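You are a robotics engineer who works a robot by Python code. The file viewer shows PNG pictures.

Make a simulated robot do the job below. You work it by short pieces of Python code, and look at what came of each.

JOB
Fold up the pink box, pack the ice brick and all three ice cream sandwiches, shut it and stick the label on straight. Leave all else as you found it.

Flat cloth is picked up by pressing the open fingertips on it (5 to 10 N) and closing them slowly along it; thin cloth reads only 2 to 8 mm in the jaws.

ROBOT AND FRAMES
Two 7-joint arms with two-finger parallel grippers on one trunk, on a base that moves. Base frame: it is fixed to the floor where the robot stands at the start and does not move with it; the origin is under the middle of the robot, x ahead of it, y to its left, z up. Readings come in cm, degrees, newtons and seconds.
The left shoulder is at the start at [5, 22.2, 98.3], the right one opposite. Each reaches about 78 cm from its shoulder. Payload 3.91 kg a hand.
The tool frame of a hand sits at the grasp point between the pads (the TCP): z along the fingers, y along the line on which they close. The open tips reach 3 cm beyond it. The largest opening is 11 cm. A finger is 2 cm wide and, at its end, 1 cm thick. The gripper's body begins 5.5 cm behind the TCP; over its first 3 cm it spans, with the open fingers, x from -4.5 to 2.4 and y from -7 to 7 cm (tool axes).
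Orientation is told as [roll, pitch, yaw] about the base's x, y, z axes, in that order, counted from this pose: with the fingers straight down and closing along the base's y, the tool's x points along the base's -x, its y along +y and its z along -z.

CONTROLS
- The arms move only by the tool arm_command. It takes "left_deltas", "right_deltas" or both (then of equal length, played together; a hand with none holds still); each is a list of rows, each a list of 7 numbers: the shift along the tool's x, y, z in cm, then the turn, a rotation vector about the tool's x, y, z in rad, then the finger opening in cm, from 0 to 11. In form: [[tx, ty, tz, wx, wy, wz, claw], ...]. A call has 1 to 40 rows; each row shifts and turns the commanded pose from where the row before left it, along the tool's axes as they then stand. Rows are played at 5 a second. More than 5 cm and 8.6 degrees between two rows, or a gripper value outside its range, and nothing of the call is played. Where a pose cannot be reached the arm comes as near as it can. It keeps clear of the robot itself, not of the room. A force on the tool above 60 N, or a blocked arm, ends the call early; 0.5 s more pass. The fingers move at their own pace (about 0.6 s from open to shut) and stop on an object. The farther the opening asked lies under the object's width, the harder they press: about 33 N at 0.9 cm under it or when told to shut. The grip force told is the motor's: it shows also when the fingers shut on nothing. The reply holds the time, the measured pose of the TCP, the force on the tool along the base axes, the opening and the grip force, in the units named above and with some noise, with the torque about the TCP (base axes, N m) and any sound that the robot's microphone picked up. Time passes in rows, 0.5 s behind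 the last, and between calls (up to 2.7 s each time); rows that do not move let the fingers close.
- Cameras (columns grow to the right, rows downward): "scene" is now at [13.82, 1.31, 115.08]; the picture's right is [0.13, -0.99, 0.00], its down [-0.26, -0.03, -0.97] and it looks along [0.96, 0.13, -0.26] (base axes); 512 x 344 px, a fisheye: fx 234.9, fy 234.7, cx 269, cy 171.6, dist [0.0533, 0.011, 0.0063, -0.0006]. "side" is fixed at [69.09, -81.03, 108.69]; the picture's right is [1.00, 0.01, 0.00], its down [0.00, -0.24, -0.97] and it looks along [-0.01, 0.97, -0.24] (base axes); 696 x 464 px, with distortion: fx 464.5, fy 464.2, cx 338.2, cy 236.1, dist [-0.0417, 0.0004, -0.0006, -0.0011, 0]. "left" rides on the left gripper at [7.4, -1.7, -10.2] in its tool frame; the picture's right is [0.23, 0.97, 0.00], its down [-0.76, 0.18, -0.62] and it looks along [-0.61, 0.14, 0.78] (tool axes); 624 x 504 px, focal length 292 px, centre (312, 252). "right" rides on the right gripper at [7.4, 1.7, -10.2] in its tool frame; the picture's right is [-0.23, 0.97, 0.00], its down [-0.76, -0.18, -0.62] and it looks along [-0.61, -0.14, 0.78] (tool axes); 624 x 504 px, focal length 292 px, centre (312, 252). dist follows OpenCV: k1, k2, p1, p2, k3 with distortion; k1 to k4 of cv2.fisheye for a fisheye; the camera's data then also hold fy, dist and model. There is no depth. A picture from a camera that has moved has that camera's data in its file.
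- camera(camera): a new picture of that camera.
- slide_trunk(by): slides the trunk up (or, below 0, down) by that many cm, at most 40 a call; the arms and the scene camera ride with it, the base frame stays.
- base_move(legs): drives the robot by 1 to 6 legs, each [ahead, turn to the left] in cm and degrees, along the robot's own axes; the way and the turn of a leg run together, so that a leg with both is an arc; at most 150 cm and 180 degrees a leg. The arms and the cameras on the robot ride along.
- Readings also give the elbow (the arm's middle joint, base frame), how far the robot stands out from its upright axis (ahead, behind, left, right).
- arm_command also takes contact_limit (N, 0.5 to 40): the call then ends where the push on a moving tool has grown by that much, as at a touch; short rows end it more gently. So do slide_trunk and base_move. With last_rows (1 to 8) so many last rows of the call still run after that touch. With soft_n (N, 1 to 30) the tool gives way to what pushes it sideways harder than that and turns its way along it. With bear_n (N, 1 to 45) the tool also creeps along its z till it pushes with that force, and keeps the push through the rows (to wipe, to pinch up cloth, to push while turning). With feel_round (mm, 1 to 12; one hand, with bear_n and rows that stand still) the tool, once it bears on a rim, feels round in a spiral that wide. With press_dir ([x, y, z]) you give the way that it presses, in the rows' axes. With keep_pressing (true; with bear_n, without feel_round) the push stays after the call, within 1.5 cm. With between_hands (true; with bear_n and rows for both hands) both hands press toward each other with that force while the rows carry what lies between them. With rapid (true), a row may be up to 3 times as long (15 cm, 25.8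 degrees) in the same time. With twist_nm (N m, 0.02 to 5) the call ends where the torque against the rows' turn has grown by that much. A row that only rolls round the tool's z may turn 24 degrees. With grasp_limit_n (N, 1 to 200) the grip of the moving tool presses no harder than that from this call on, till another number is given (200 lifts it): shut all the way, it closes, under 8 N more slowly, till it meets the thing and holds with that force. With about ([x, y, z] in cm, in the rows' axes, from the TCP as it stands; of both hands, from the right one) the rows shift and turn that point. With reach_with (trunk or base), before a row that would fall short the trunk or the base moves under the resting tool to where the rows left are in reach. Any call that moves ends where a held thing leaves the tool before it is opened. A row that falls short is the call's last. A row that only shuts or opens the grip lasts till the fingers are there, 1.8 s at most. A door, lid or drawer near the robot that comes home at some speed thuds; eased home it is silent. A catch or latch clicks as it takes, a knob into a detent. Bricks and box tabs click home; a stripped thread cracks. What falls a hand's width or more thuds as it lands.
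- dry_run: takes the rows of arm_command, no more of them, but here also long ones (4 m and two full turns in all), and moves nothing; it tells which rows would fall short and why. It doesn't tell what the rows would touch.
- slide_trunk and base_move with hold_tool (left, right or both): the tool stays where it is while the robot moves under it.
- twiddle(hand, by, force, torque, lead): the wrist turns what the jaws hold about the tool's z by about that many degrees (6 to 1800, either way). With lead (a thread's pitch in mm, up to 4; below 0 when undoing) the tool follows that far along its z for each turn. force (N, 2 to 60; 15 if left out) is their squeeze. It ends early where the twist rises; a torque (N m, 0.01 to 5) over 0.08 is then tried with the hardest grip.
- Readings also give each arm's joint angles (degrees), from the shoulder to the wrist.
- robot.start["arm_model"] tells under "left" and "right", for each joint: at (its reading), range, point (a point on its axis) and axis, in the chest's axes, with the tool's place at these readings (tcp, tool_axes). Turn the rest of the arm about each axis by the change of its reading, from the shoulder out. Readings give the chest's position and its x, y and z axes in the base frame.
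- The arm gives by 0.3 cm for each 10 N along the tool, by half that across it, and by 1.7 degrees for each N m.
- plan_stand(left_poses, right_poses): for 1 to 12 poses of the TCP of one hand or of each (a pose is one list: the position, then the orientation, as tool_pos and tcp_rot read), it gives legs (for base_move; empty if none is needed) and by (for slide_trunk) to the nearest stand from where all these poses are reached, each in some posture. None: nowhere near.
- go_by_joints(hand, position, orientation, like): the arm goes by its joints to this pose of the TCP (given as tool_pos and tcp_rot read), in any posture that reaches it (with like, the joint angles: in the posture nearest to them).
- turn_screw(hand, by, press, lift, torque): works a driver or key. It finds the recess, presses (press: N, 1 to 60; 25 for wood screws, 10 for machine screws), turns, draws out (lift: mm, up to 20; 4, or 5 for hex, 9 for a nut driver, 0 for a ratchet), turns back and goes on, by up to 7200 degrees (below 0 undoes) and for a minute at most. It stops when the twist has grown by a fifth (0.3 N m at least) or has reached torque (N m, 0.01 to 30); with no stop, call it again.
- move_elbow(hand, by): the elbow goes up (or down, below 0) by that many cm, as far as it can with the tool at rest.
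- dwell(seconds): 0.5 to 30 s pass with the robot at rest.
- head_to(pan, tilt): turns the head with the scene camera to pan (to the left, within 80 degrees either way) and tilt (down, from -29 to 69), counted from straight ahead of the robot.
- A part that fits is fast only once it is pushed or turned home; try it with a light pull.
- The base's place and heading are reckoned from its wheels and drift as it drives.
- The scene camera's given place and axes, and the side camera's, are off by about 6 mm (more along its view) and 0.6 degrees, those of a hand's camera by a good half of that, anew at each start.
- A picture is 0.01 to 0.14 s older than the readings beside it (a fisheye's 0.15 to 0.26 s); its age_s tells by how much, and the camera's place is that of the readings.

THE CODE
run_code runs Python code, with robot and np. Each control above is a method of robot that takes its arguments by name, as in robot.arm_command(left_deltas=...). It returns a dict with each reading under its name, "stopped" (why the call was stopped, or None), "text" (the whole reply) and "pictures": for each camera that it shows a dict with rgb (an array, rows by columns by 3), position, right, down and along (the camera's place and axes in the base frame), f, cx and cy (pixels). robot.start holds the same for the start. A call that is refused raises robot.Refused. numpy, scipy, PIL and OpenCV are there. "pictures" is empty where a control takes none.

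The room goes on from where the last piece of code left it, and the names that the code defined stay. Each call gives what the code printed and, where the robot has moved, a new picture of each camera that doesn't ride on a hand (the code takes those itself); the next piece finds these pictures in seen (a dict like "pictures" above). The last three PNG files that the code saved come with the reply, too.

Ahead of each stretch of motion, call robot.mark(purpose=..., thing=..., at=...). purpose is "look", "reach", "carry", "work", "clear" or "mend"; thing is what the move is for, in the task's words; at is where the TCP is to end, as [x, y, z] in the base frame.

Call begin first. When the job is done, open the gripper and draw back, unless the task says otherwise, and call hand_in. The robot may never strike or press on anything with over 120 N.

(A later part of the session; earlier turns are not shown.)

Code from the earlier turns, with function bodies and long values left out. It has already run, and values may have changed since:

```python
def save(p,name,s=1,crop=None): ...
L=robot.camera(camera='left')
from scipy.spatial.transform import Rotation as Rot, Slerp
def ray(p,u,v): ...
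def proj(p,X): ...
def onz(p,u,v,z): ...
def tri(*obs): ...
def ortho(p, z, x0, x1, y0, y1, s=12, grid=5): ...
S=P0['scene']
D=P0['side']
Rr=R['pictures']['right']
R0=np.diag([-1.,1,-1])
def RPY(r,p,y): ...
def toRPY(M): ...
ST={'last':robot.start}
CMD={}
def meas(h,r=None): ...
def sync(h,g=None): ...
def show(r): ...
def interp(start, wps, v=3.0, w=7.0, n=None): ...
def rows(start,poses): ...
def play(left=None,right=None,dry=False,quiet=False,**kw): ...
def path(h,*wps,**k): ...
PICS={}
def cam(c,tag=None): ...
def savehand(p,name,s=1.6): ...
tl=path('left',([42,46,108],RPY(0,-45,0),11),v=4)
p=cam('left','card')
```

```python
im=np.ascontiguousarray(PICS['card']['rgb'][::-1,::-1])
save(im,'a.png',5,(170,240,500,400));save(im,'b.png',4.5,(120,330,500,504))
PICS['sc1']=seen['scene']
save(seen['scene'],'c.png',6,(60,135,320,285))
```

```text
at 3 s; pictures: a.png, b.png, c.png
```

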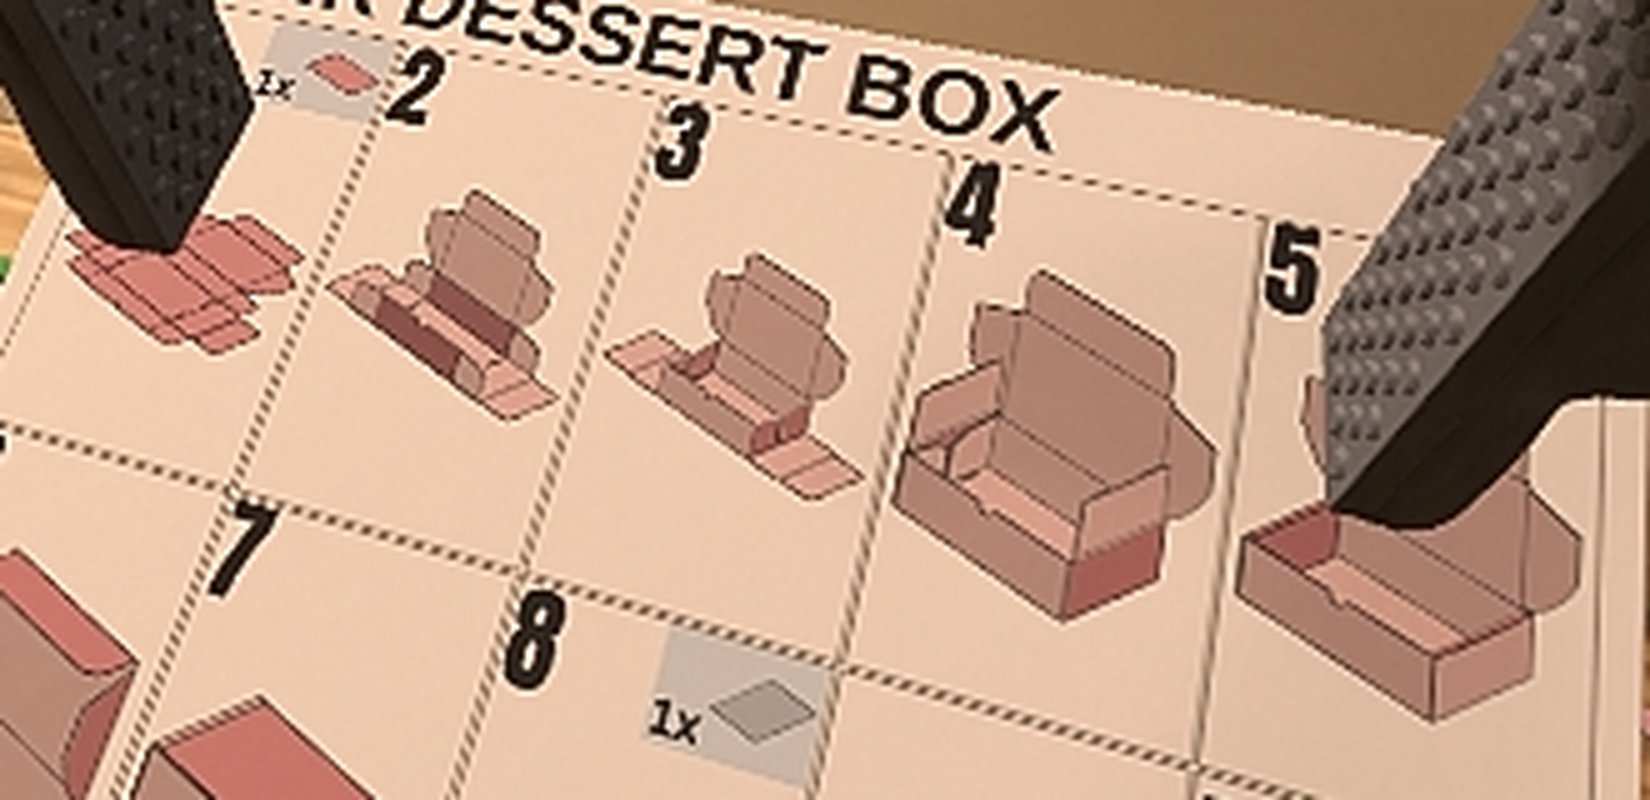

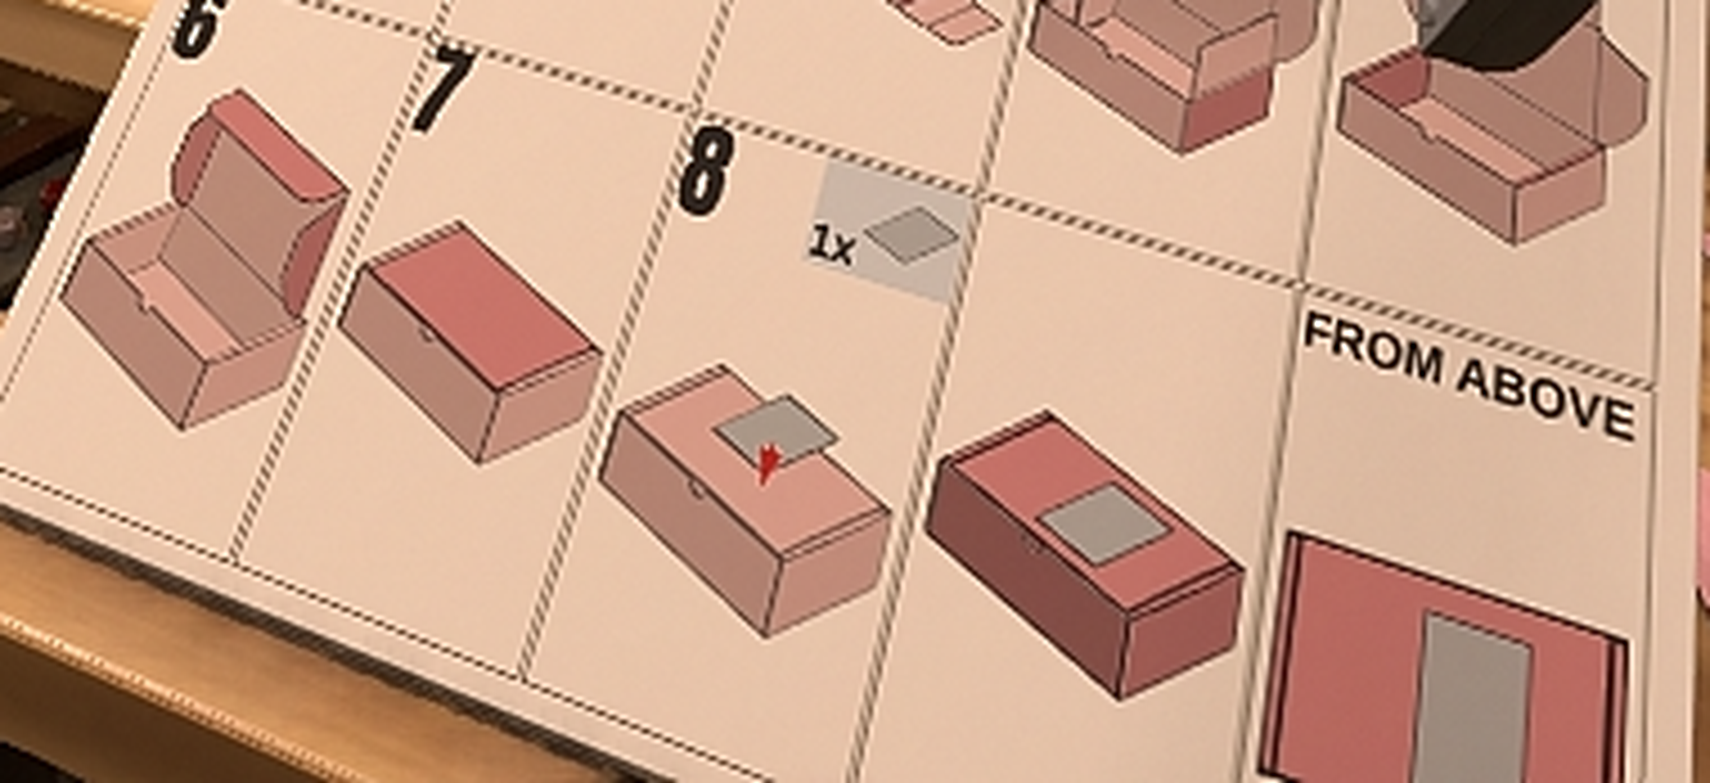

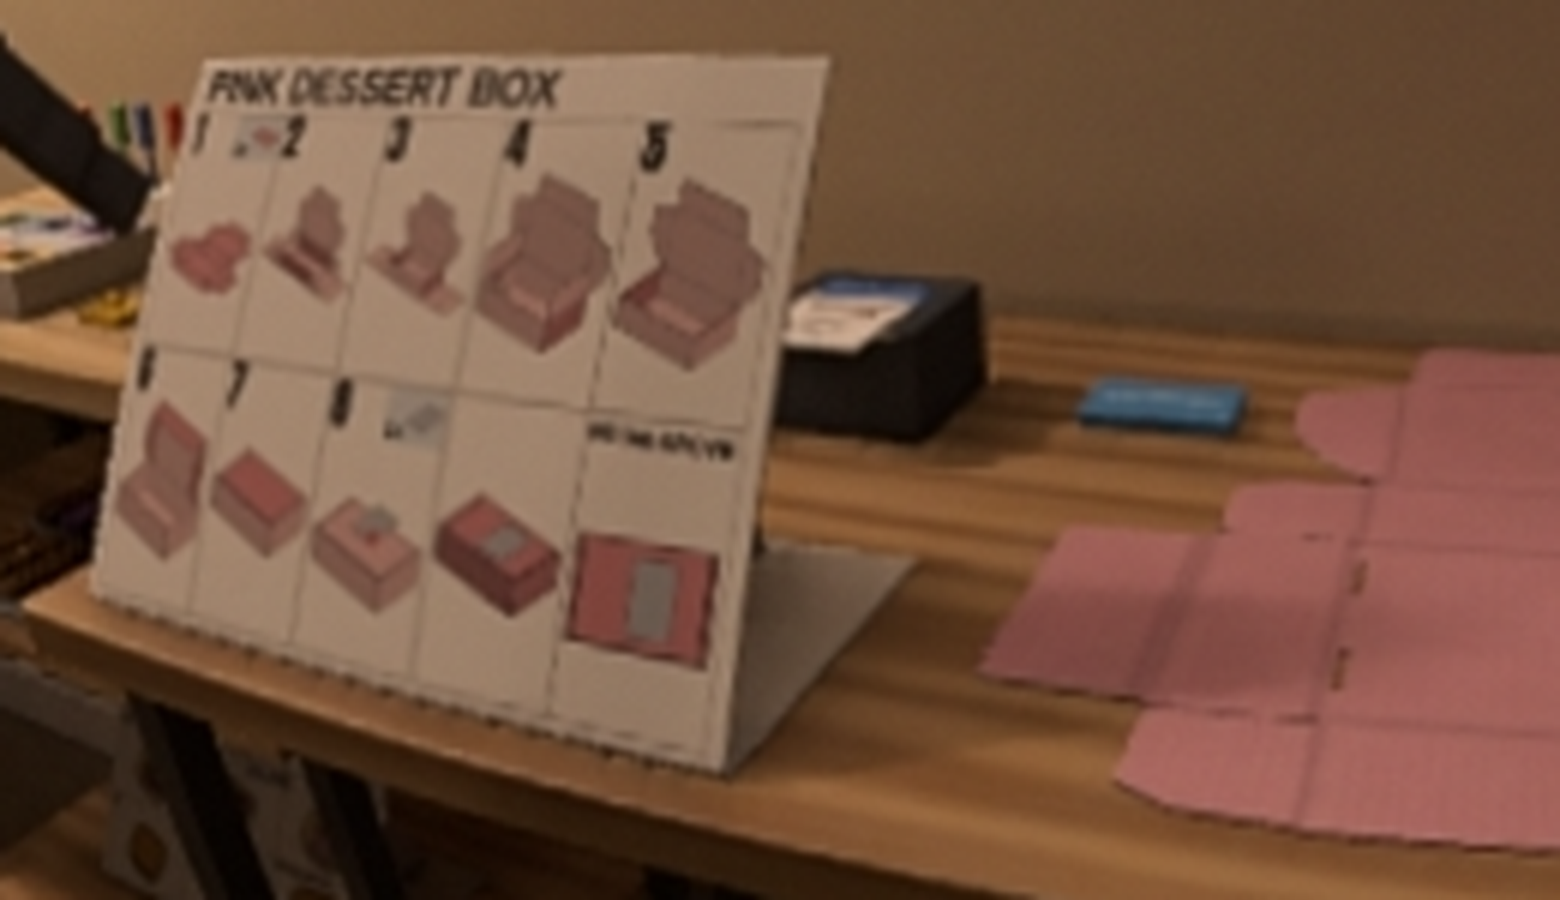

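```python
Lp=L['pictures']['left'];S1=PICS['sc1'];D1=seen['side']
print('R-front leg foot',onz(Rr,482/1.6,182/1.6,0),onz(Rr,497/1.6,182/1.6,0),onz(Lp,298/1.6,135/1.6,0),onz(Lp,312/1.6,140/1.6,0))
print('neigh leg',onz(Rr,458/1.6,259/1.6,0),onz(Lp,262/1.6,203/1.6,0))
print('L-front leg foot',onz(Lp,718/1.6,287/1.6,0),onz(Lp,730/1.6,284/1.6,0))
print('back legs',onz(Lp,292/1.6,347/1.6,0),onz(Lp,622/1.6,433/1.6,0))
print('card top right',tri((S1,60+830/6,135+58/6),(D,700/2,262/2)))
print('card bot right',tri((S1,60+722/6,135+772/6),(D,567/2,487/2)))
print('card base back',tri((S1,60+917/6,135+558/6),(D,724/2,490/2)))
C=PICS['card']
def hp(p,u,v,s): return (p,623-(u/s-.5+.5/s),503-(v/s-.5+.5/s))
print('card top left',tri((S1,60+203/6,135+60/6),hp(C,497,530,2.4)))
print('card bot left',tri((S1,60+90/6,135+595/6),hp(C,254,1045,2.4)))
print('table left corner',tri((S1,60+22/6,135+603/6),hp(C,137,1052,2.4)))
print('neighbor underside',onz(D,582/2,665/2,85.5), onz(S,1160/3,555/3,85.5))
print(ST['last']['text'])
save(seen['side'],'a.png',8,(360,190,500,270))
```

```text
R-front leg foot [ 50.62 -29.73   0.  ] [ 51.36 -26.55   0.  ] [ 50.25 -28.94   0.  ] [ 50.51 -26.29   0.  ]
neigh leg [ 65.94 -39.62   0.  ] [ 65.11 -36.81   0.  ]
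L-front leg foot [60.25 67.22  0.  ] [58.91 69.59  0.  ]
back legs [100.66 -32.08   0.  ] [109.23  63.14   0.  ]
card top right (array([ 71.2 ,  27.88, 106.43]), [0.2, 0.2])
card bot right (array([55.21, 28.48, 79.85]), [0.07, 0.07])
card base back (array([74.27, 26.85, 79.93]), [0.06, 0.06])
card top left (array([ 70.59,  66.83, 106.67]), [0.03, 0.03])
card bot left (array([57.31, 69.31, 80.52]), [0.13, 0.13])
table left corner (array([56.15, 74.6 , 79.57]), [0.07, 0.07])
neighbor underside [ 63.49 -32.7   85.5 ] [107.99 -36.72  85.5 ]
t: 2.9
left_tool_pos: [42.01, 45.93, 108.19]
left_tcp_rot: [0.1, -45.0, 0.0]
left_force: [0.2, 1.2, 0.0]
left_moment: [-0.01, -0.02, 0.02]
left_gripper_width: 11.0
left_grasp_force: 0.0
left_joint angles: [114.2, 84.0, -67.6, 99.8, -91.9, 91.9, -164.7]
left_elbow: [9.15, 51.5, 100.89]
right_tool_pos: [33.75, -21.88, 98.97]
right_tcp_rot: [-0.1, 0.0, 0.0]
right_force: [0.2, 0.5, 1.0]
right_moment: [0.0, 0.03, 0.01]
right_gripper_width: 10.99
right_grasp_force: 0.1
right_joint angles: [108.9, 54.0, -70.9, 114.6, -63.5, 115.3, -111.4]
right_elbow: [22.86, -45.41, 105.31]
left joints allow a turn about the tool's z of: [0.0, -330.0]
trunk travel left (down, up): [-22.5, 25.7]
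robot x, y, heading: [-0.42, 0.24, 0.0]
stands out: [44.8, 29.3, 57.2, 51.9]
chest position: [0.0, -0.03, 98.14]
chest axes: [[1.0, 0.0, 0.0], [0.0, 1.0, 0.0], [0.0, 0.0, 1.0]]
head pan, tilt: [7.6, 15.0]
at 3 s; pictures: a.png
```

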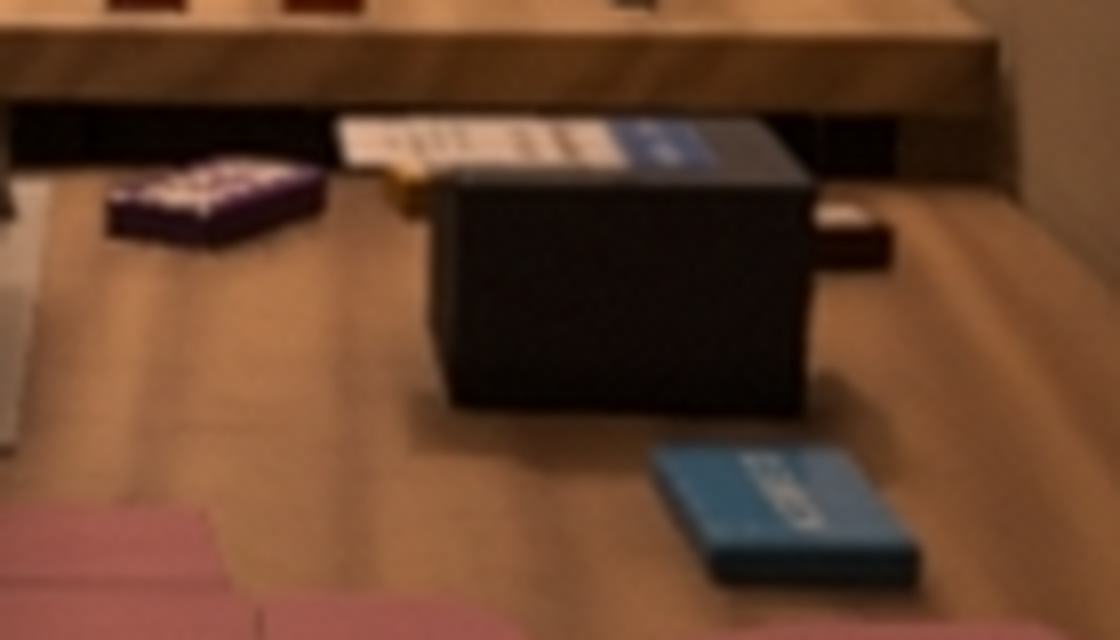

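```python
robot.mark(purpose='look',thing='pink box and the room under the table',at=[42,46,108])
r=robot.head_to(pan=0,tilt=50);ST['last']=r;show(r)
p=cam('scene','sc2');save(p,'a.png',3);print({a:b for a,b in p.items() if a!='rgb'})
```

```text
t=4.3 stop=None
 L pos [42.0, 45.88, 108.18] rot [0.1, -45.0, 0.1] F [0.2, 0.0, 0.5] w 11.00 gf 0.1
 R pos [33.76, -21.88, 98.97] rot [-0.1, 0.0, 0.0] F [-0.7, 0.0, 0.3] w 10.99 gf 0.0
{'position': array([ 12.08,  -0.01, 109.32]), 'right': array([-0., -1.,  0.]), 'down': array([-0.77,  0.  , -0.64]), 'along': array([ 0.64, -0.  , -0.77]), 'f': 234.9, 'cx': 269.0, 'cy': 171.6, 'fy': 234.7, 'dist': array([ 0.05,  0.01,  0.01, -0.  ]), 'model': 'fisheye', 'age_s': 0.19}
at 4 s; pictures: scene, side, a.png
```

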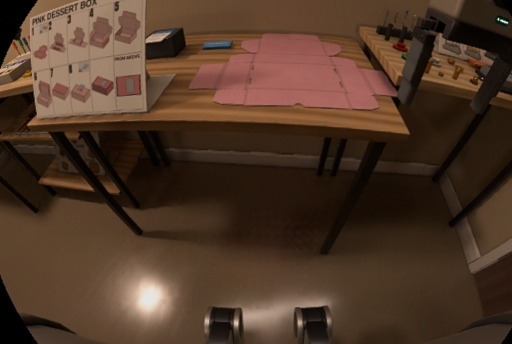

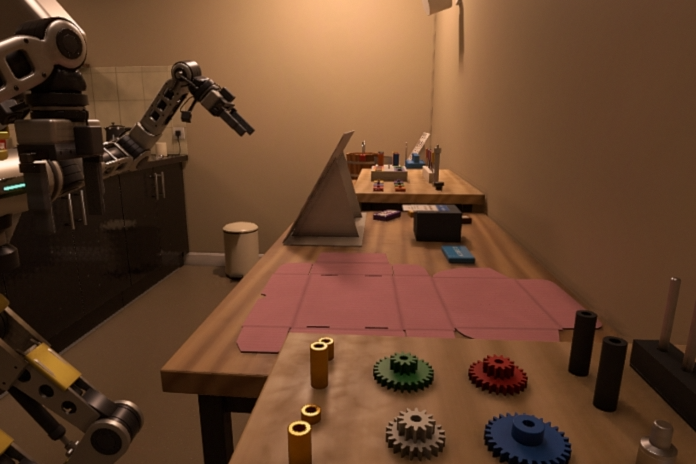

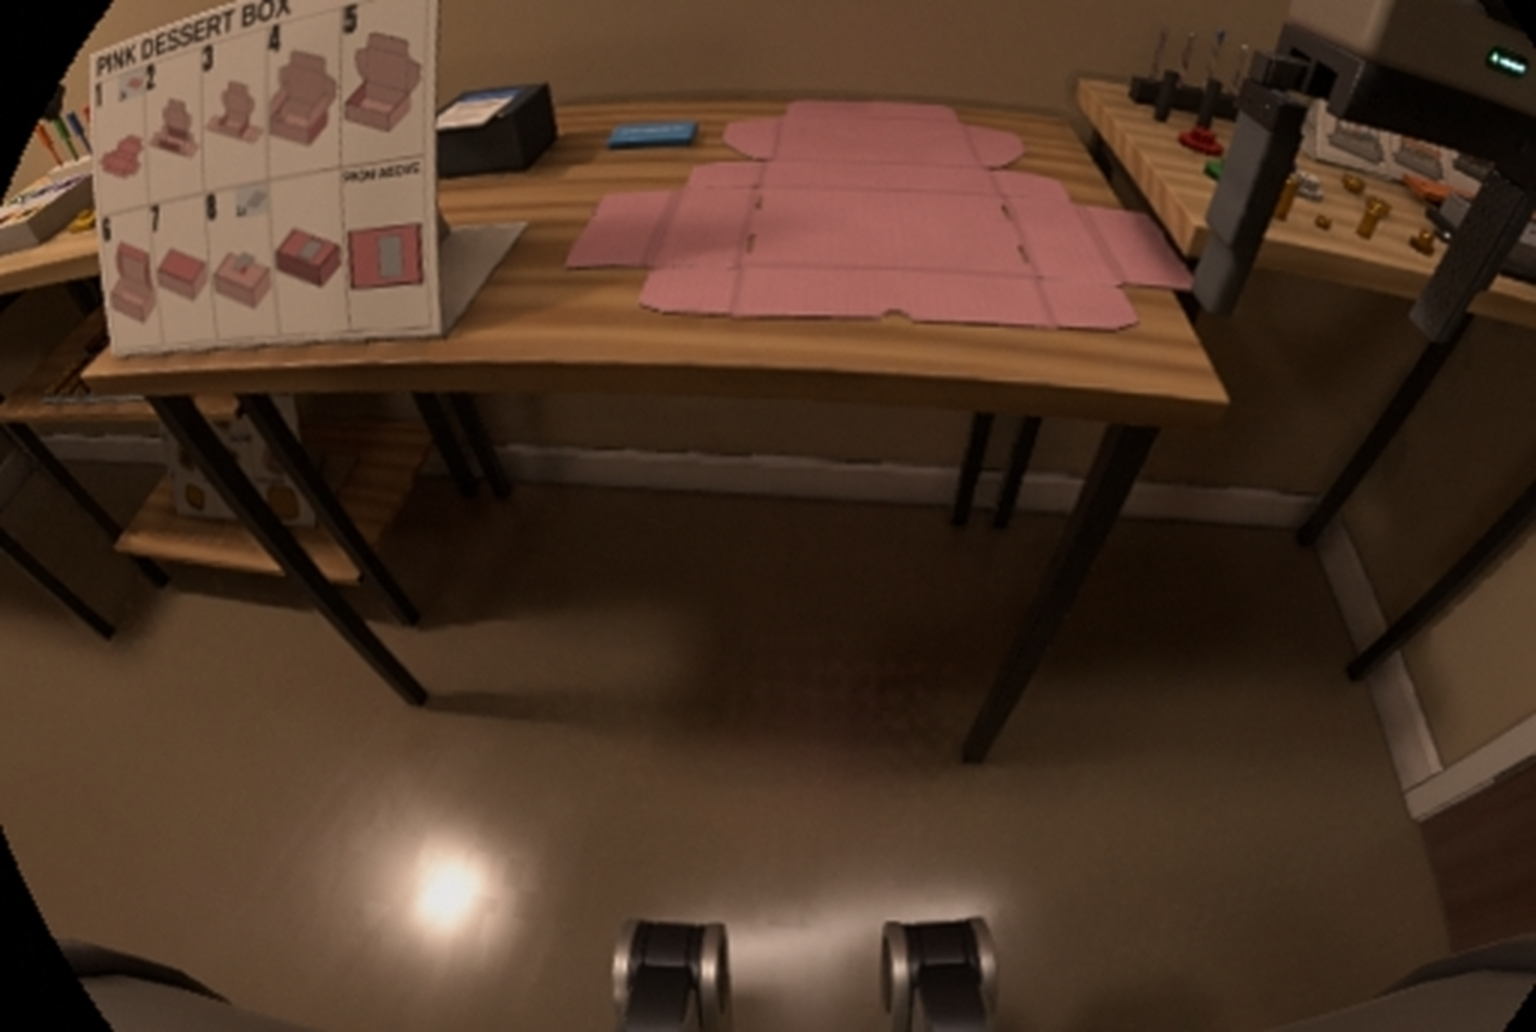

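```python
from scipy.optimize import least_squares
AM=robot.start['arm_model']
def fk(h,q):
    m=AM[h];Rm=np.eye(3);t=np.zeros(3);pts=[]
    for i in range(7):
        a=np.array(m['axis'][i]);a=a/np.linalg.norm(a);p=np.array(m['point'][i])
        pts.append(Rm@p+t)
        Ri=Rot.from_rotvec(a*np.radians(q[i]-m['at'][i])).as_matrix()
        t=Rm@(p-Ri@p)+t;Rm=Rm@Ri
    return Rm@np.array(m['tcp'])+t,Rm@np.array(m['tool_axes']).T,np.array(pts)
r=ST['last']
for h in('left','right'):
    p,M,pts=fk(h,r[h+'_joint angles']);print(p+r['chest position'],toRPY(M),pts[3]+r['chest position'],r[h+'_elbow'])
def chest(r=None):
    r=r or ST['last'];return np.array(r['chest position'],float),np.array(r['chest axes'],float).T
def ik(h,p,M,ch=None,q0=None,tries=6,wreg=0.002):
    c,A=ch or chest();pl=A.T@(np.array(p,float)-c);Ml=A.T@M
    rg=np.array(AM[h]['range']);q0=np.array(q0 if q0 is not None else ST['last'][h+'_joint angles'],float)
    best=None;rs=np.random.RandomState(0)
    for k in range(tries):
        qs=q0.copy() if k==0 else np.r_[q0[:6]+rs.randn(6)*25,rs.uniform(-160,160)]
        qs=np.clip(qs,rg[:,0]+2.1,rg[:,1]-2.1)
        def f(q):
            a,B,_=fk(h,q);return np.r_[a-pl,20*Rot.from_matrix(B@Ml.T).as_rotvec(),wreg*(q[:6]-q0[:6])]
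        s=least_squares(f,qs,bounds=(rg[:,0]+2,rg[:,1]-2),max_nfev=60)
        e=np.linalg.norm(s.fun[:6])
        if best is None or e<best[0]-.02: best=(e,s.x)
        if e<.05: break
    pts=fk(h,best[1])[2]@A.T+c
    return round(best[0],2),best[1].round(0),pts[3].round(0),pts[5].round(0)
for cz in(100,110,118):
  ch=(np.array([28,-2,cz]),np.eye(3));print('chest',ch[0])
  for h,p,o in[('right',[55,-8,83],(0,0,0)),('right',[55,-8,83],(0,0,-90)),('right',[66,-8,90],(0,0,-90)),('right',[83,-26,83],(0,0,-180)),('right',[83,-26,83],(0,0,0)),('left',[70,-3,83],(-30,0,0)),('left',[70,21,83],(0,0,0)),('left',[83,12,83],(0,0,0)),('left',[83,12,83],(0,0,90)),('left',[95,17,84],(0,-25,90))]:
    print('  ',h,p,o,*ik(h,p,RPY(*o),ch,q0=AM[h]['at']))
save(ortho(PICS['sc2'],80,45,115,-40,40,s=14),'a.png')
```

```text
[ 41.96  45.88 108.13] [  0.13 -45.07  -0.07] [  9.2   51.6  100.86] [9.15, 51.5, 100.89]
[ 33.84 -22.    99.04] [-0.04 -0.1  -0.04] [ 22.78 -45.22 104.92] [22.86, -45.41, 105.31]
chest [ 28  -2 100]
   right [55, -8, 83] (0, 0, 0) 0.0 [ 89.  28. -84. 132. -87.  94. -75.] [ 60. -36. 100.] [ 55.  -8. 102.]
   right [55, -8, 83] (0, 0, -90) 0.0 [ 89.  28. -84. 132. -87.  94.  15.] [ 60. -36. 100.] [ 55.  -8. 102.]
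   right [66, -8, 90] (0, 0, -90) 0.0 [ 97.  27. -81. 108. -80. 100.  -8.] [ 60. -36. 104.] [ 66.  -8. 109.]
   right [83, -26, 83] (0, 0, -180) 0.0 [ 91.  37. -88.  71. -90.  93.  34.] [ 58. -40. 101.] [ 83. -26. 102.]
   right [83, -26, 83] (0, 0, 0) 0.0 [  91.   37.  -88.   71.  -90.   93. -146.] [ 58. -40. 101.] [ 83. -26. 102.]
   left [70, -3, 83] (-30, 0, 0) 0.0 [  69.   26.  -66.  103.  -95.   79. -109.] [59. 32. 91.] [70.  6. 99.]
   left [70, 21, 83] (0, 0, 0) 0.0 [  78.   53.  -71.  110.  -94.  101. -125.] [52. 43. 97.] [ 70.  21. 102.]
   left [83, 12, 83] (0, 0, 0) 0.0 [  85.   23.  -77.   68.  -98.   98. -136.] [61. 30. 98.] [ 83.  12. 102.]
   left [83, 12, 83] (0, 0, 90) 0.0 [ 85.  23. -77.  68. -98.  98. -46.] [61. 30. 98.] [ 83.  12. 102.]
   left [95, 17, 84] (0, -25, 90) 3.14 [  91.   -6.  -91.    8. -113.   91.  -77.] [ 62.  15. 101.] [ 91.  10. 101.]
chest [ 28  -2 110]
   right [55, -8, 83] (0, 0, 0) 0.0 [  77.   28.  -96.  130. -107.   88.  -77.] [ 59. -37. 103.] [ 55.  -8. 102.]
   right [55, -8, 83] (0, 0, -90) 0.0 [  77.   28.  -96.  130. -107.   88.   13.] [ 59. -37. 103.] [ 55.  -8. 102.]
   right [66, -8, 90] (0, 0, -90) 0.0 [ 87.  28. -88. 110. -93.  91.  -8.] [ 60. -36. 108.] [ 66.  -8. 109.]
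   right [83, -26, 83] (0, 0, -180) 0.0 [ 81.  36. -91.  68. -94.  82.  33.] [ 58. -40. 106.] [ 83. -26. 102.]
   right [83, -26, 83] (0, 0, 0) 0.0 [  81.   36.  -91.   69.  -94.   82. -147.] [ 58. -40. 106.] [ 83. -26. 102.]
   left [70, -3, 83] (-30, 0, 0) 0.0 [  60.   27.  -72.  100. -104.   70. -115.] [57. 32. 97.] [70.  6. 99.]
   left [70, 21, 83] (0, 0, 0) 0.0 [  68.   53.  -78.  107. -104.   89. -127.] [ 51.  43. 103.] [ 70.  21. 102.]
   left [83, 12, 83] (0, 0, 0) 0.0 [  76.   23.  -81.   66. -103.   88. -138.] [ 60.  30. 103.] [ 83.  12. 102.]
   left [83, 12, 83] (0, 0, 90) 0.0 [  76.   23.  -81.   66. -103.   88.  -48.] [ 60.  30. 103.] [ 83.  12. 102.]
   left [95, 17, 84] (0, -25, 90) 3.58 [  82.   -6.  -92.    8. -114.   81.  -74.] [ 62.  15. 106.] [ 90.  10. 102.]
chest [ 28  -2 118]
   right [55, -8, 83] (0, 0, 0) 0.0 [  67.   28. -103.  123. -120.   82.  -80.] [ 58. -36. 107.] [ 55.  -8. 102.]
   right [55, -8, 83] (0, 0, -90) 0.0 [  67.   28. -103.  123. -120.   82.   10.] [ 58. -36. 107.] [ 55.  -8. 102.]
   right [66, -8, 90] (0, 0, -90) 0.0 [  78.   27.  -94.  108. -103.   84.   -9.] [ 60. -36. 112.] [ 66.  -8. 109.]
   right [83, -26, 83] (0, 0, -180) 0.0 [ 74.  32. -93.  61. -97.  73.  30.] [ 58. -38. 111.] [ 83. -26. 102.]
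   right [83, -26, 83] (0, 0, 0) 0.0 [  74.   32.  -93.   61.  -97.   73. -150.] [ 58. -38. 111.] [ 83. -26. 102.]
   left [70, -3, 83] (-30, 0, 0) 0.0 [  53.   25.  -76.   92. -108.   62. -121.] [ 55.  31. 102.] [70.  6. 99.]
   left [70, 21, 83] (0, 0, 0) 0.0 [  61.   50.  -82.  101. -111.   79. -128.] [ 51.  42. 108.] [ 70.  21. 102.]
   left [83, 12, 83] (0, 0, 0) 0.0 [  69.   19.  -84.   58. -106.   79. -141.] [ 60.  28. 108.] [ 83.  12. 102.]
   left [83, 12, 83] (0, 0, 90) 0.0 [  69.   19.  -84.   58. -106.   79.  -51.] [ 60.  28. 108.] [ 83.  12. 102.]
   left [95, 17, 84] (0, -25, 90) 4.79 [  74.   -6.  -91.    8. -118.   73.  -71.] [ 61.  15. 110.] [ 89.  10. 102.]
at 4 s; pictures: a.png
```

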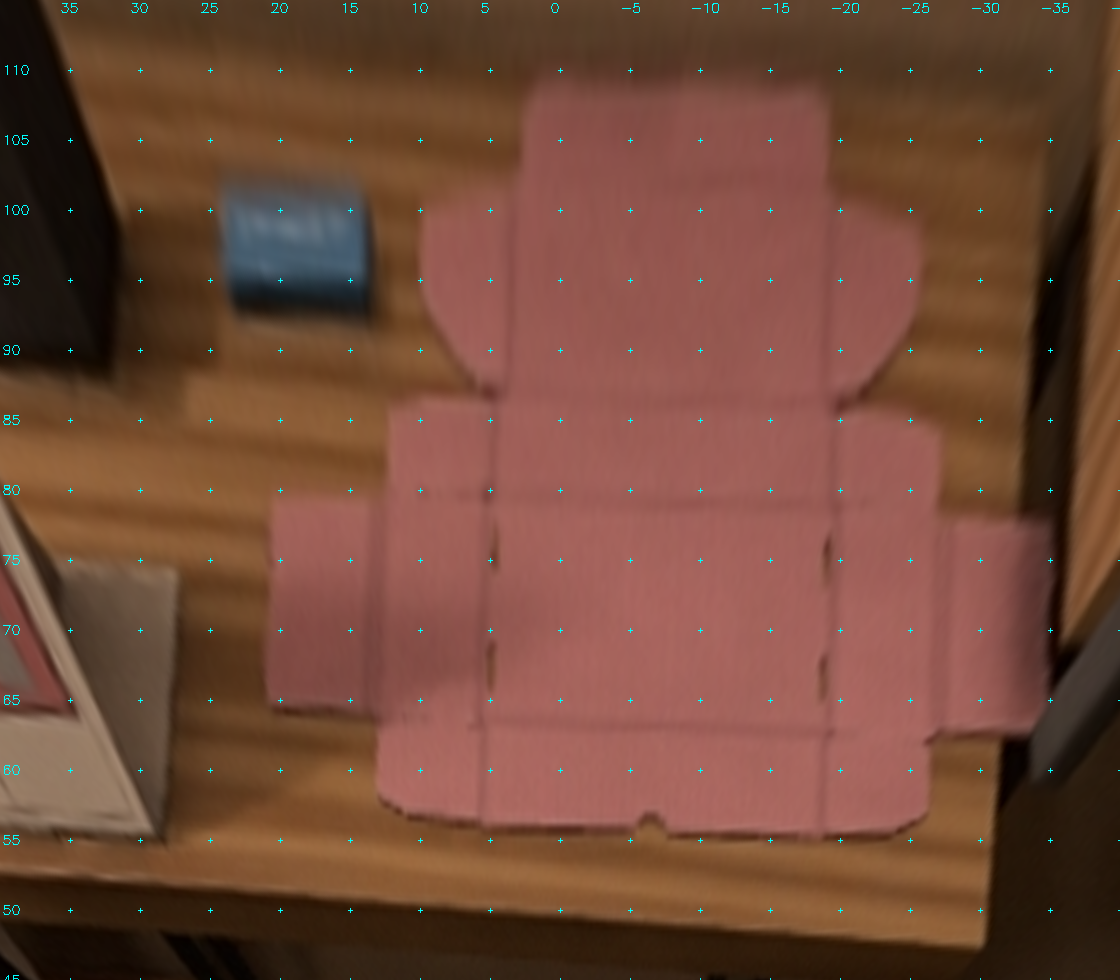

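```python
save(Lp,'a.png',8,(110,140,230,260));save(C,'b.png',8,(110,140,230,260));save(C,'c.png',8,(380,190,500,310))
```

```text
at 4 s; pictures: a.png, b.png, c.png
```

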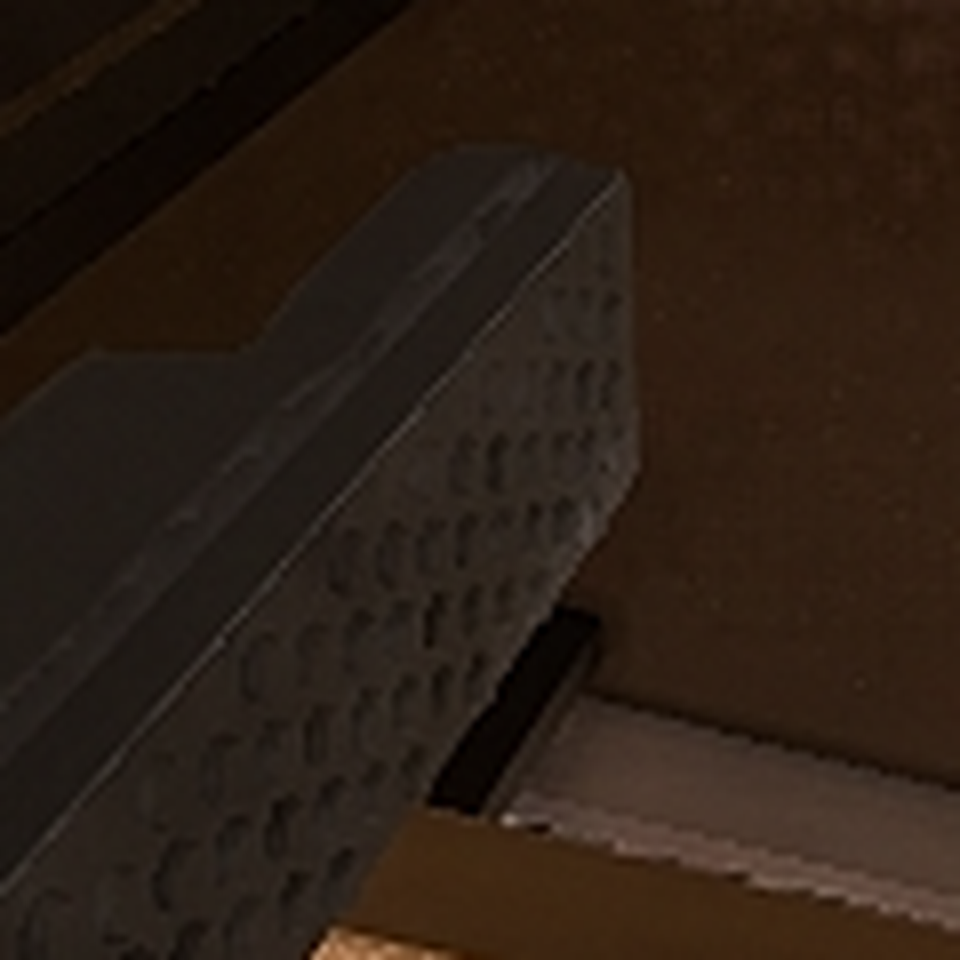

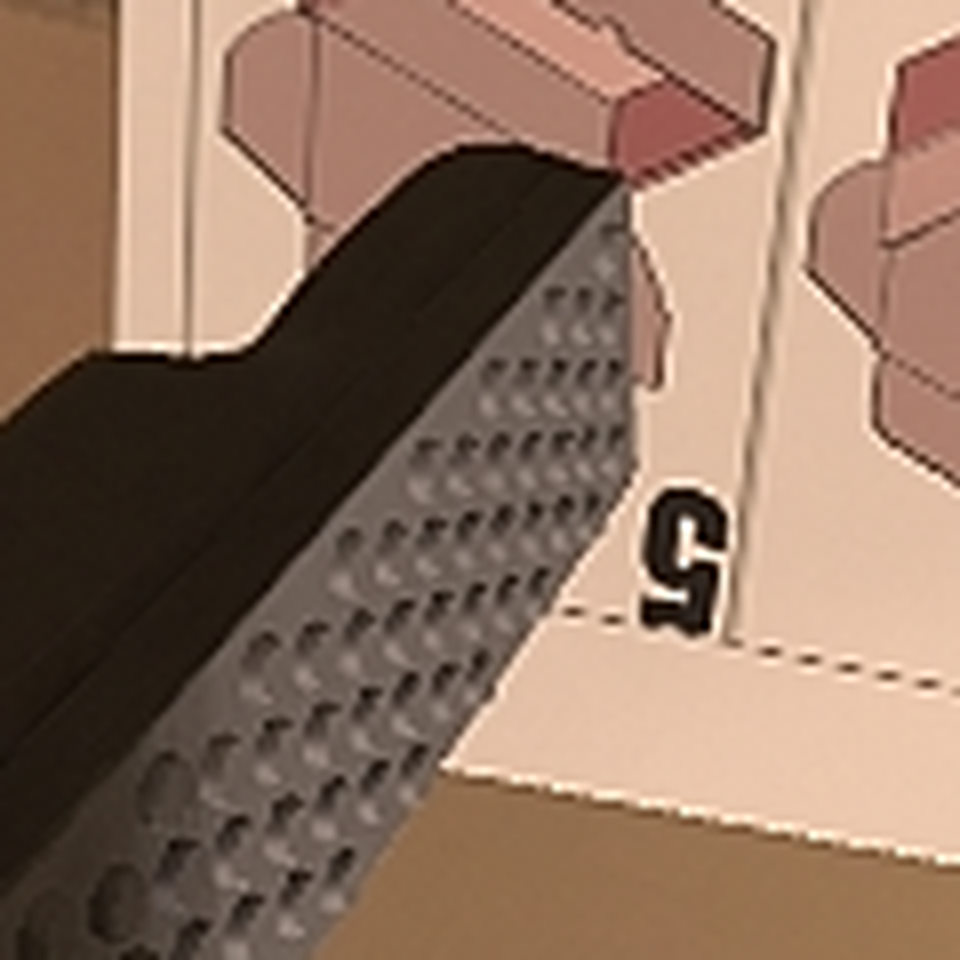

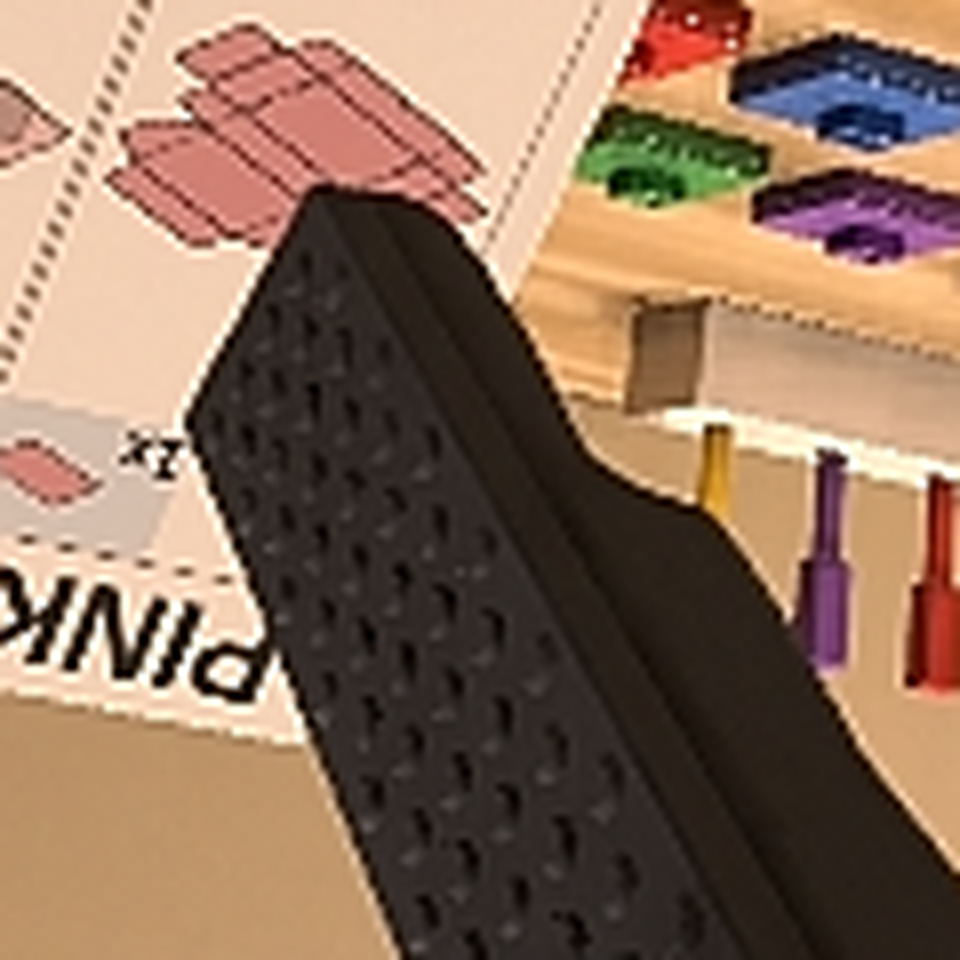

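```python
robot.mark(purpose='reach',thing='pink box',at=[74,7,105])
r=robot.slide_trunk(by=19,hold_tool='both');ST['last']=r;show(r)
print(r['chest position'],r['left_joint angles'],r['right_joint angles'],r['left_elbow'],r['right_elbow'])
sync('left');sync('right')
tl=path('left',([44,30,106],RPY(0,-20,85),11),([45,13,104],RPY(0,0,177),11),v=4,w=8.4)
play(left=tl,dry=True)
```

```text
t=7.6 stop=None
 L pos [42.04, 45.99, 108.13] rot [0.1, -45.0, 0.1] F [-0.8, -0.4, 0.0] w 11.00 gf 0.2
 R pos [33.71, -21.88, 98.98] rot [-0.1, 0.0, 0.0] F [0.5, -0.2, 0.6] w 10.99 gf 0.0
[0.0, 0.11, 117.24] [100.2, 102.3, -89.9, 117.9, -100.7, 56.7, -161.1] [86.2, 62.1, -84.1, 129.0, -89.7, 93.1, -113.2] [0.72, 51.66, 116.42] [20.95, -47.89, 116.45]
every row is in reach
at 8 s; pictures: scene, side
```

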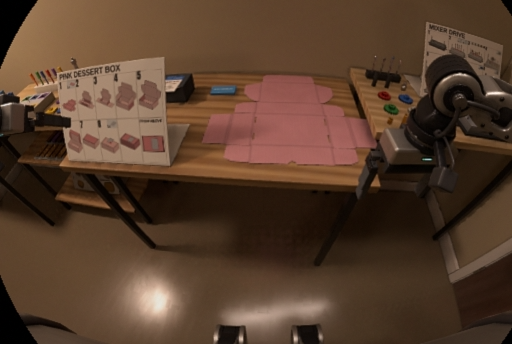

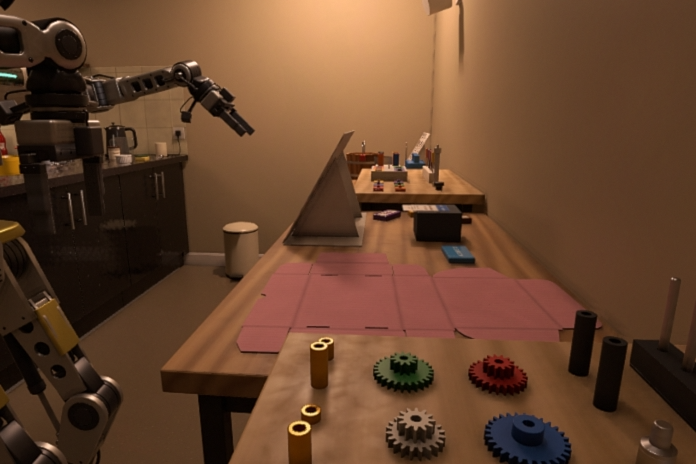

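```python
PICS['sc3']=seen['scene']
r=play(left=tl);print(r['left_joint angles'],r['left_elbow'])
r=robot.base_move(legs=[[15,-18],[14,15]]);ST['last']=r;show(r)
print(r['robot x, y, heading'],r['chest position'],r['left_elbow'],r['right_elbow'])
sync('left');sync('right')
pl=cam('left','l1');pr=cam('right','r1');ps=cam('scene','sc4')
save(pl,'a.png',1.6);savehand(pr,'b.png');save(ps,'c.png',3)
```

```text
t=12.7 stop=None
 L pos [44.95, 12.76, 104.06] rot [0.2, 0.2, 177.2] F [0.4, 0.2, -0.8] w 11.00 gf 0.1
 R pos [33.88, -21.99, 99.04] rot [-0.1, 0.0, 0.0] F [-0.7, 0.3, 0.2] w 10.99 gf 0.0
  >left joints allow a turn about the tool's z of: [230.0, -110.0]
[103.6, 35.0, -97.1, 98.5, -79.0, 88.9, 59.9] [29.8, 37.94, 123.16]
t=15.6 stop=None
 L pos [74.21, 5.74, 104.01] rot [0.2, 0.1, 174.1] F [-0.4, -0.1, 0.0] w 11.00 gf 0.1
 R pos [61.36, -28.61, 99.05] rot [0.1, 0.1, -2.9] F [-0.2, -0.5, -0.2] w 10.99 gf 0.1
[28.71, -4.85, -3.0] [28.73, -5.0, 117.3] [60.14, 31.01, 122.99] [46.73, -53.6, 116.48]
at 16 s; pictures: scene, side, a.png, b.png, c.png
```

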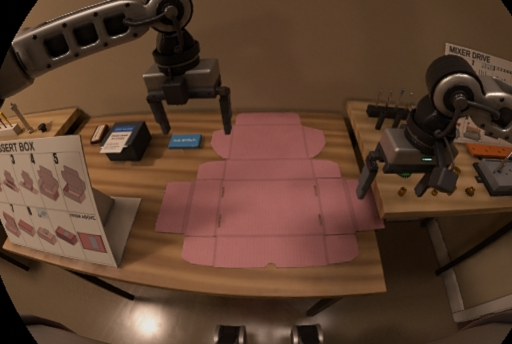

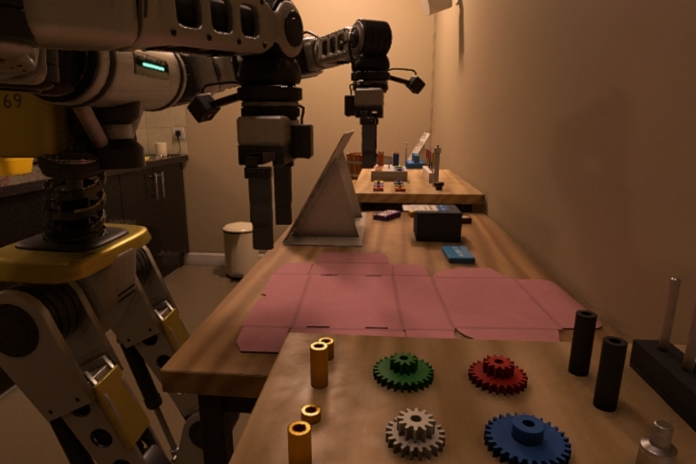

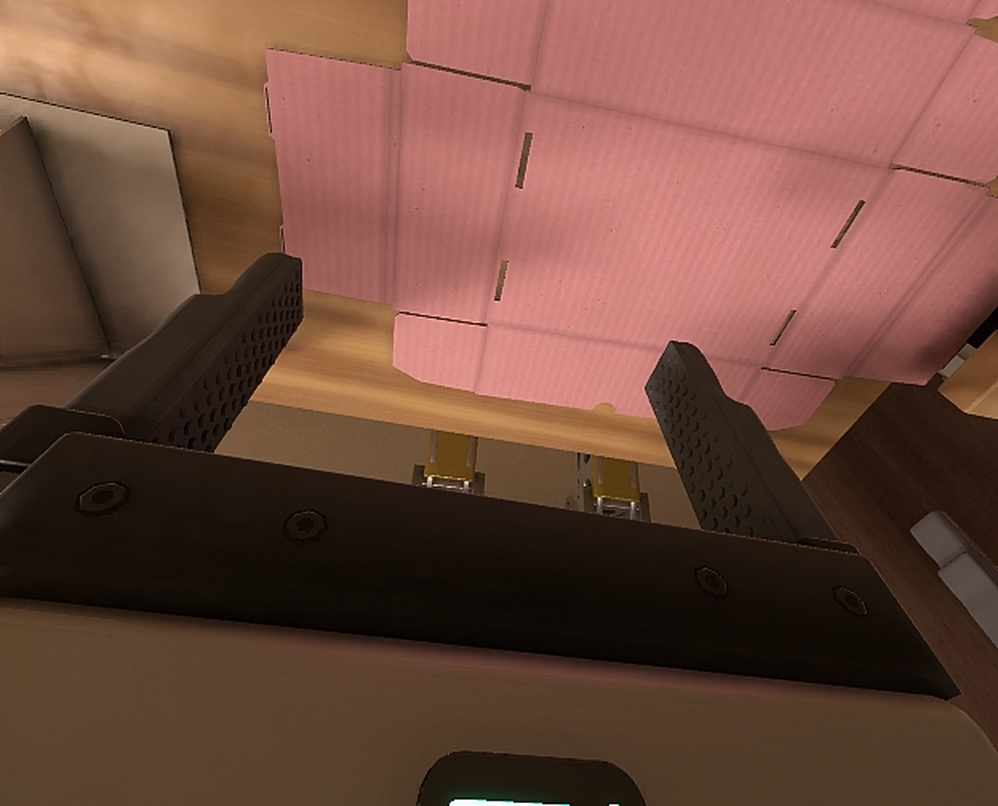

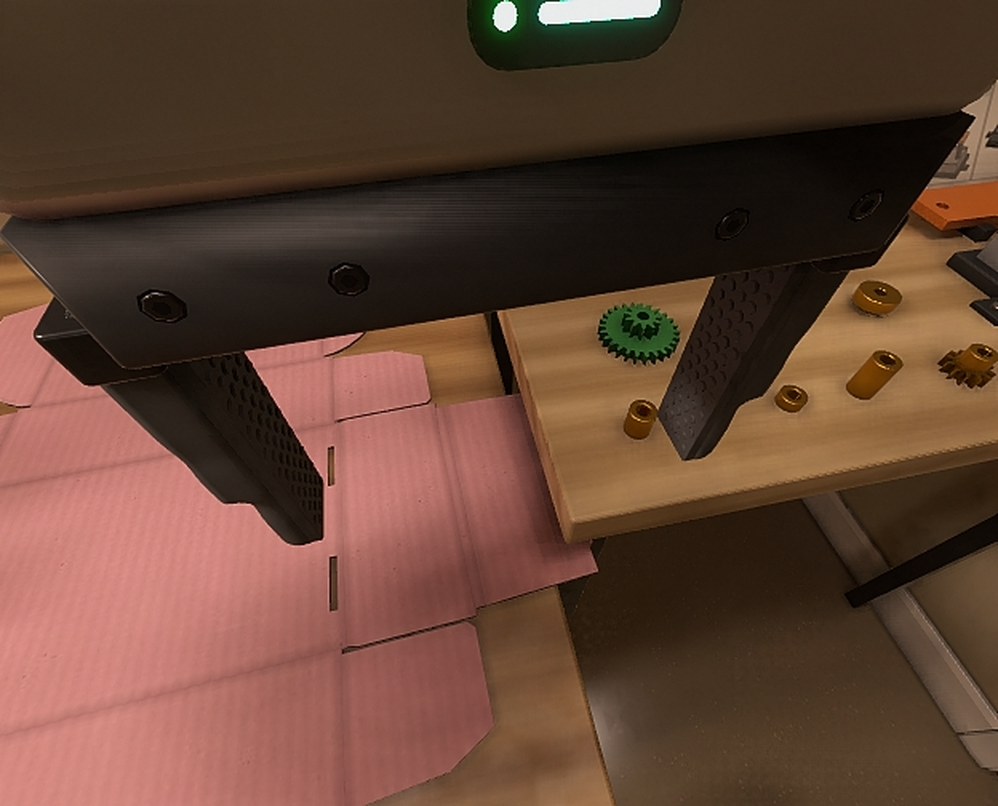

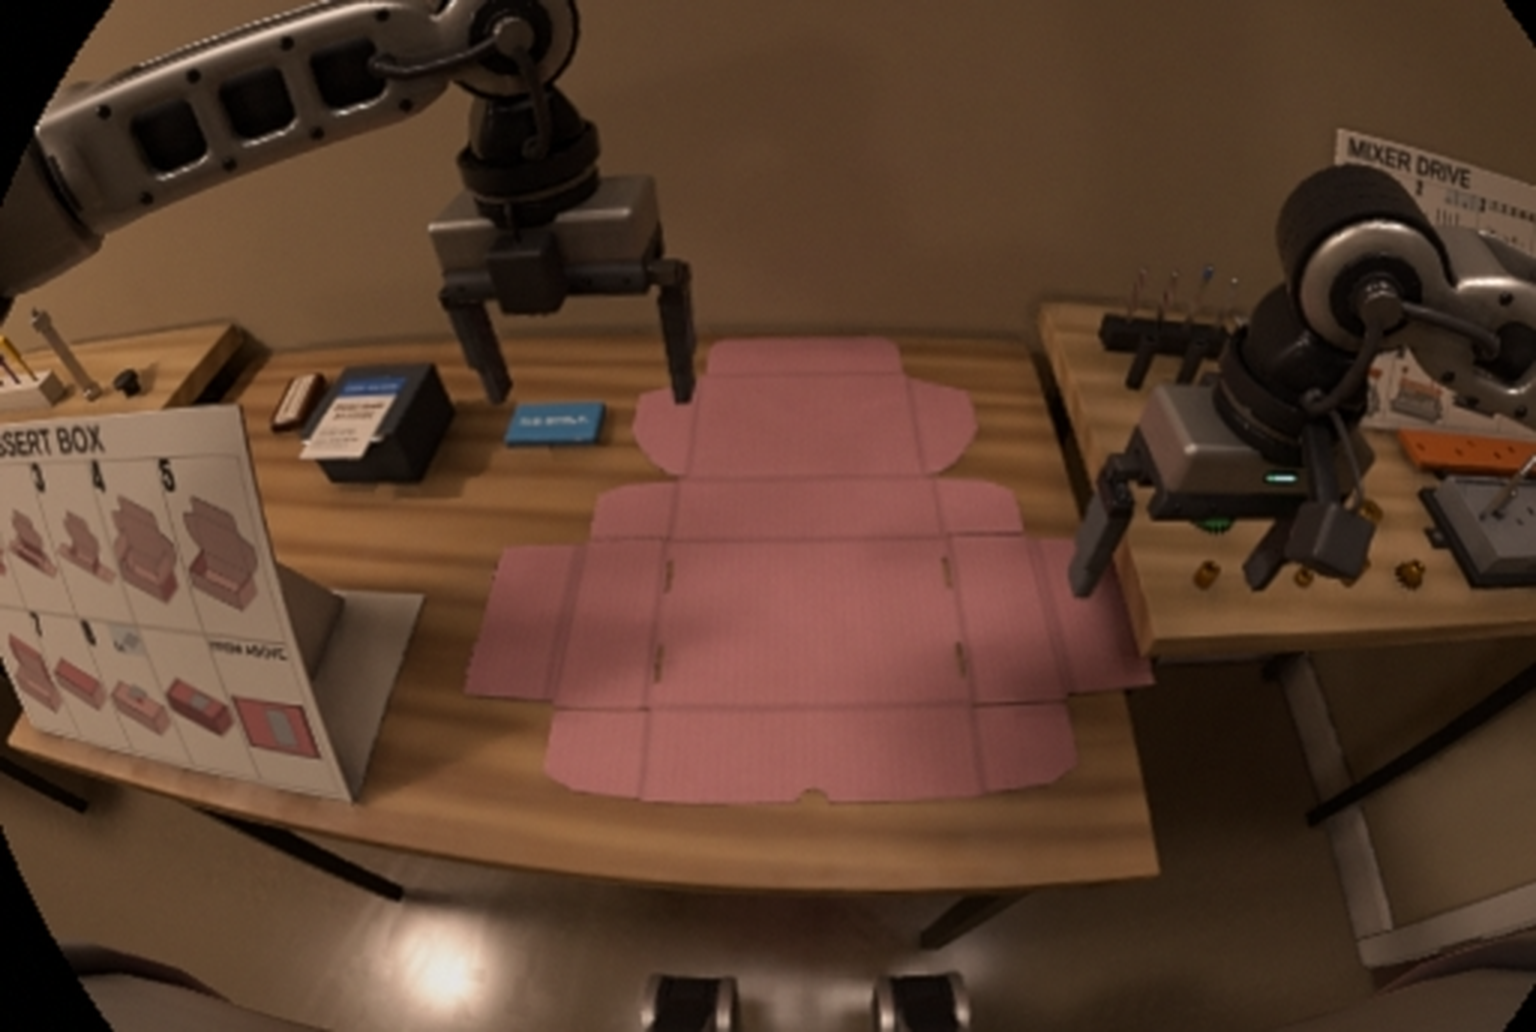

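```python
save(ortho(pl,80,52,90,-32,24,s=26),'a.png');save(ortho(pr,80,52,90,-38,0,s=30),'b.png');save(ortho(ps,80,48,114,-40,60,s=15),'c.png')
```

```text
at 16 s; pictures: a.png, b.png, c.png
```

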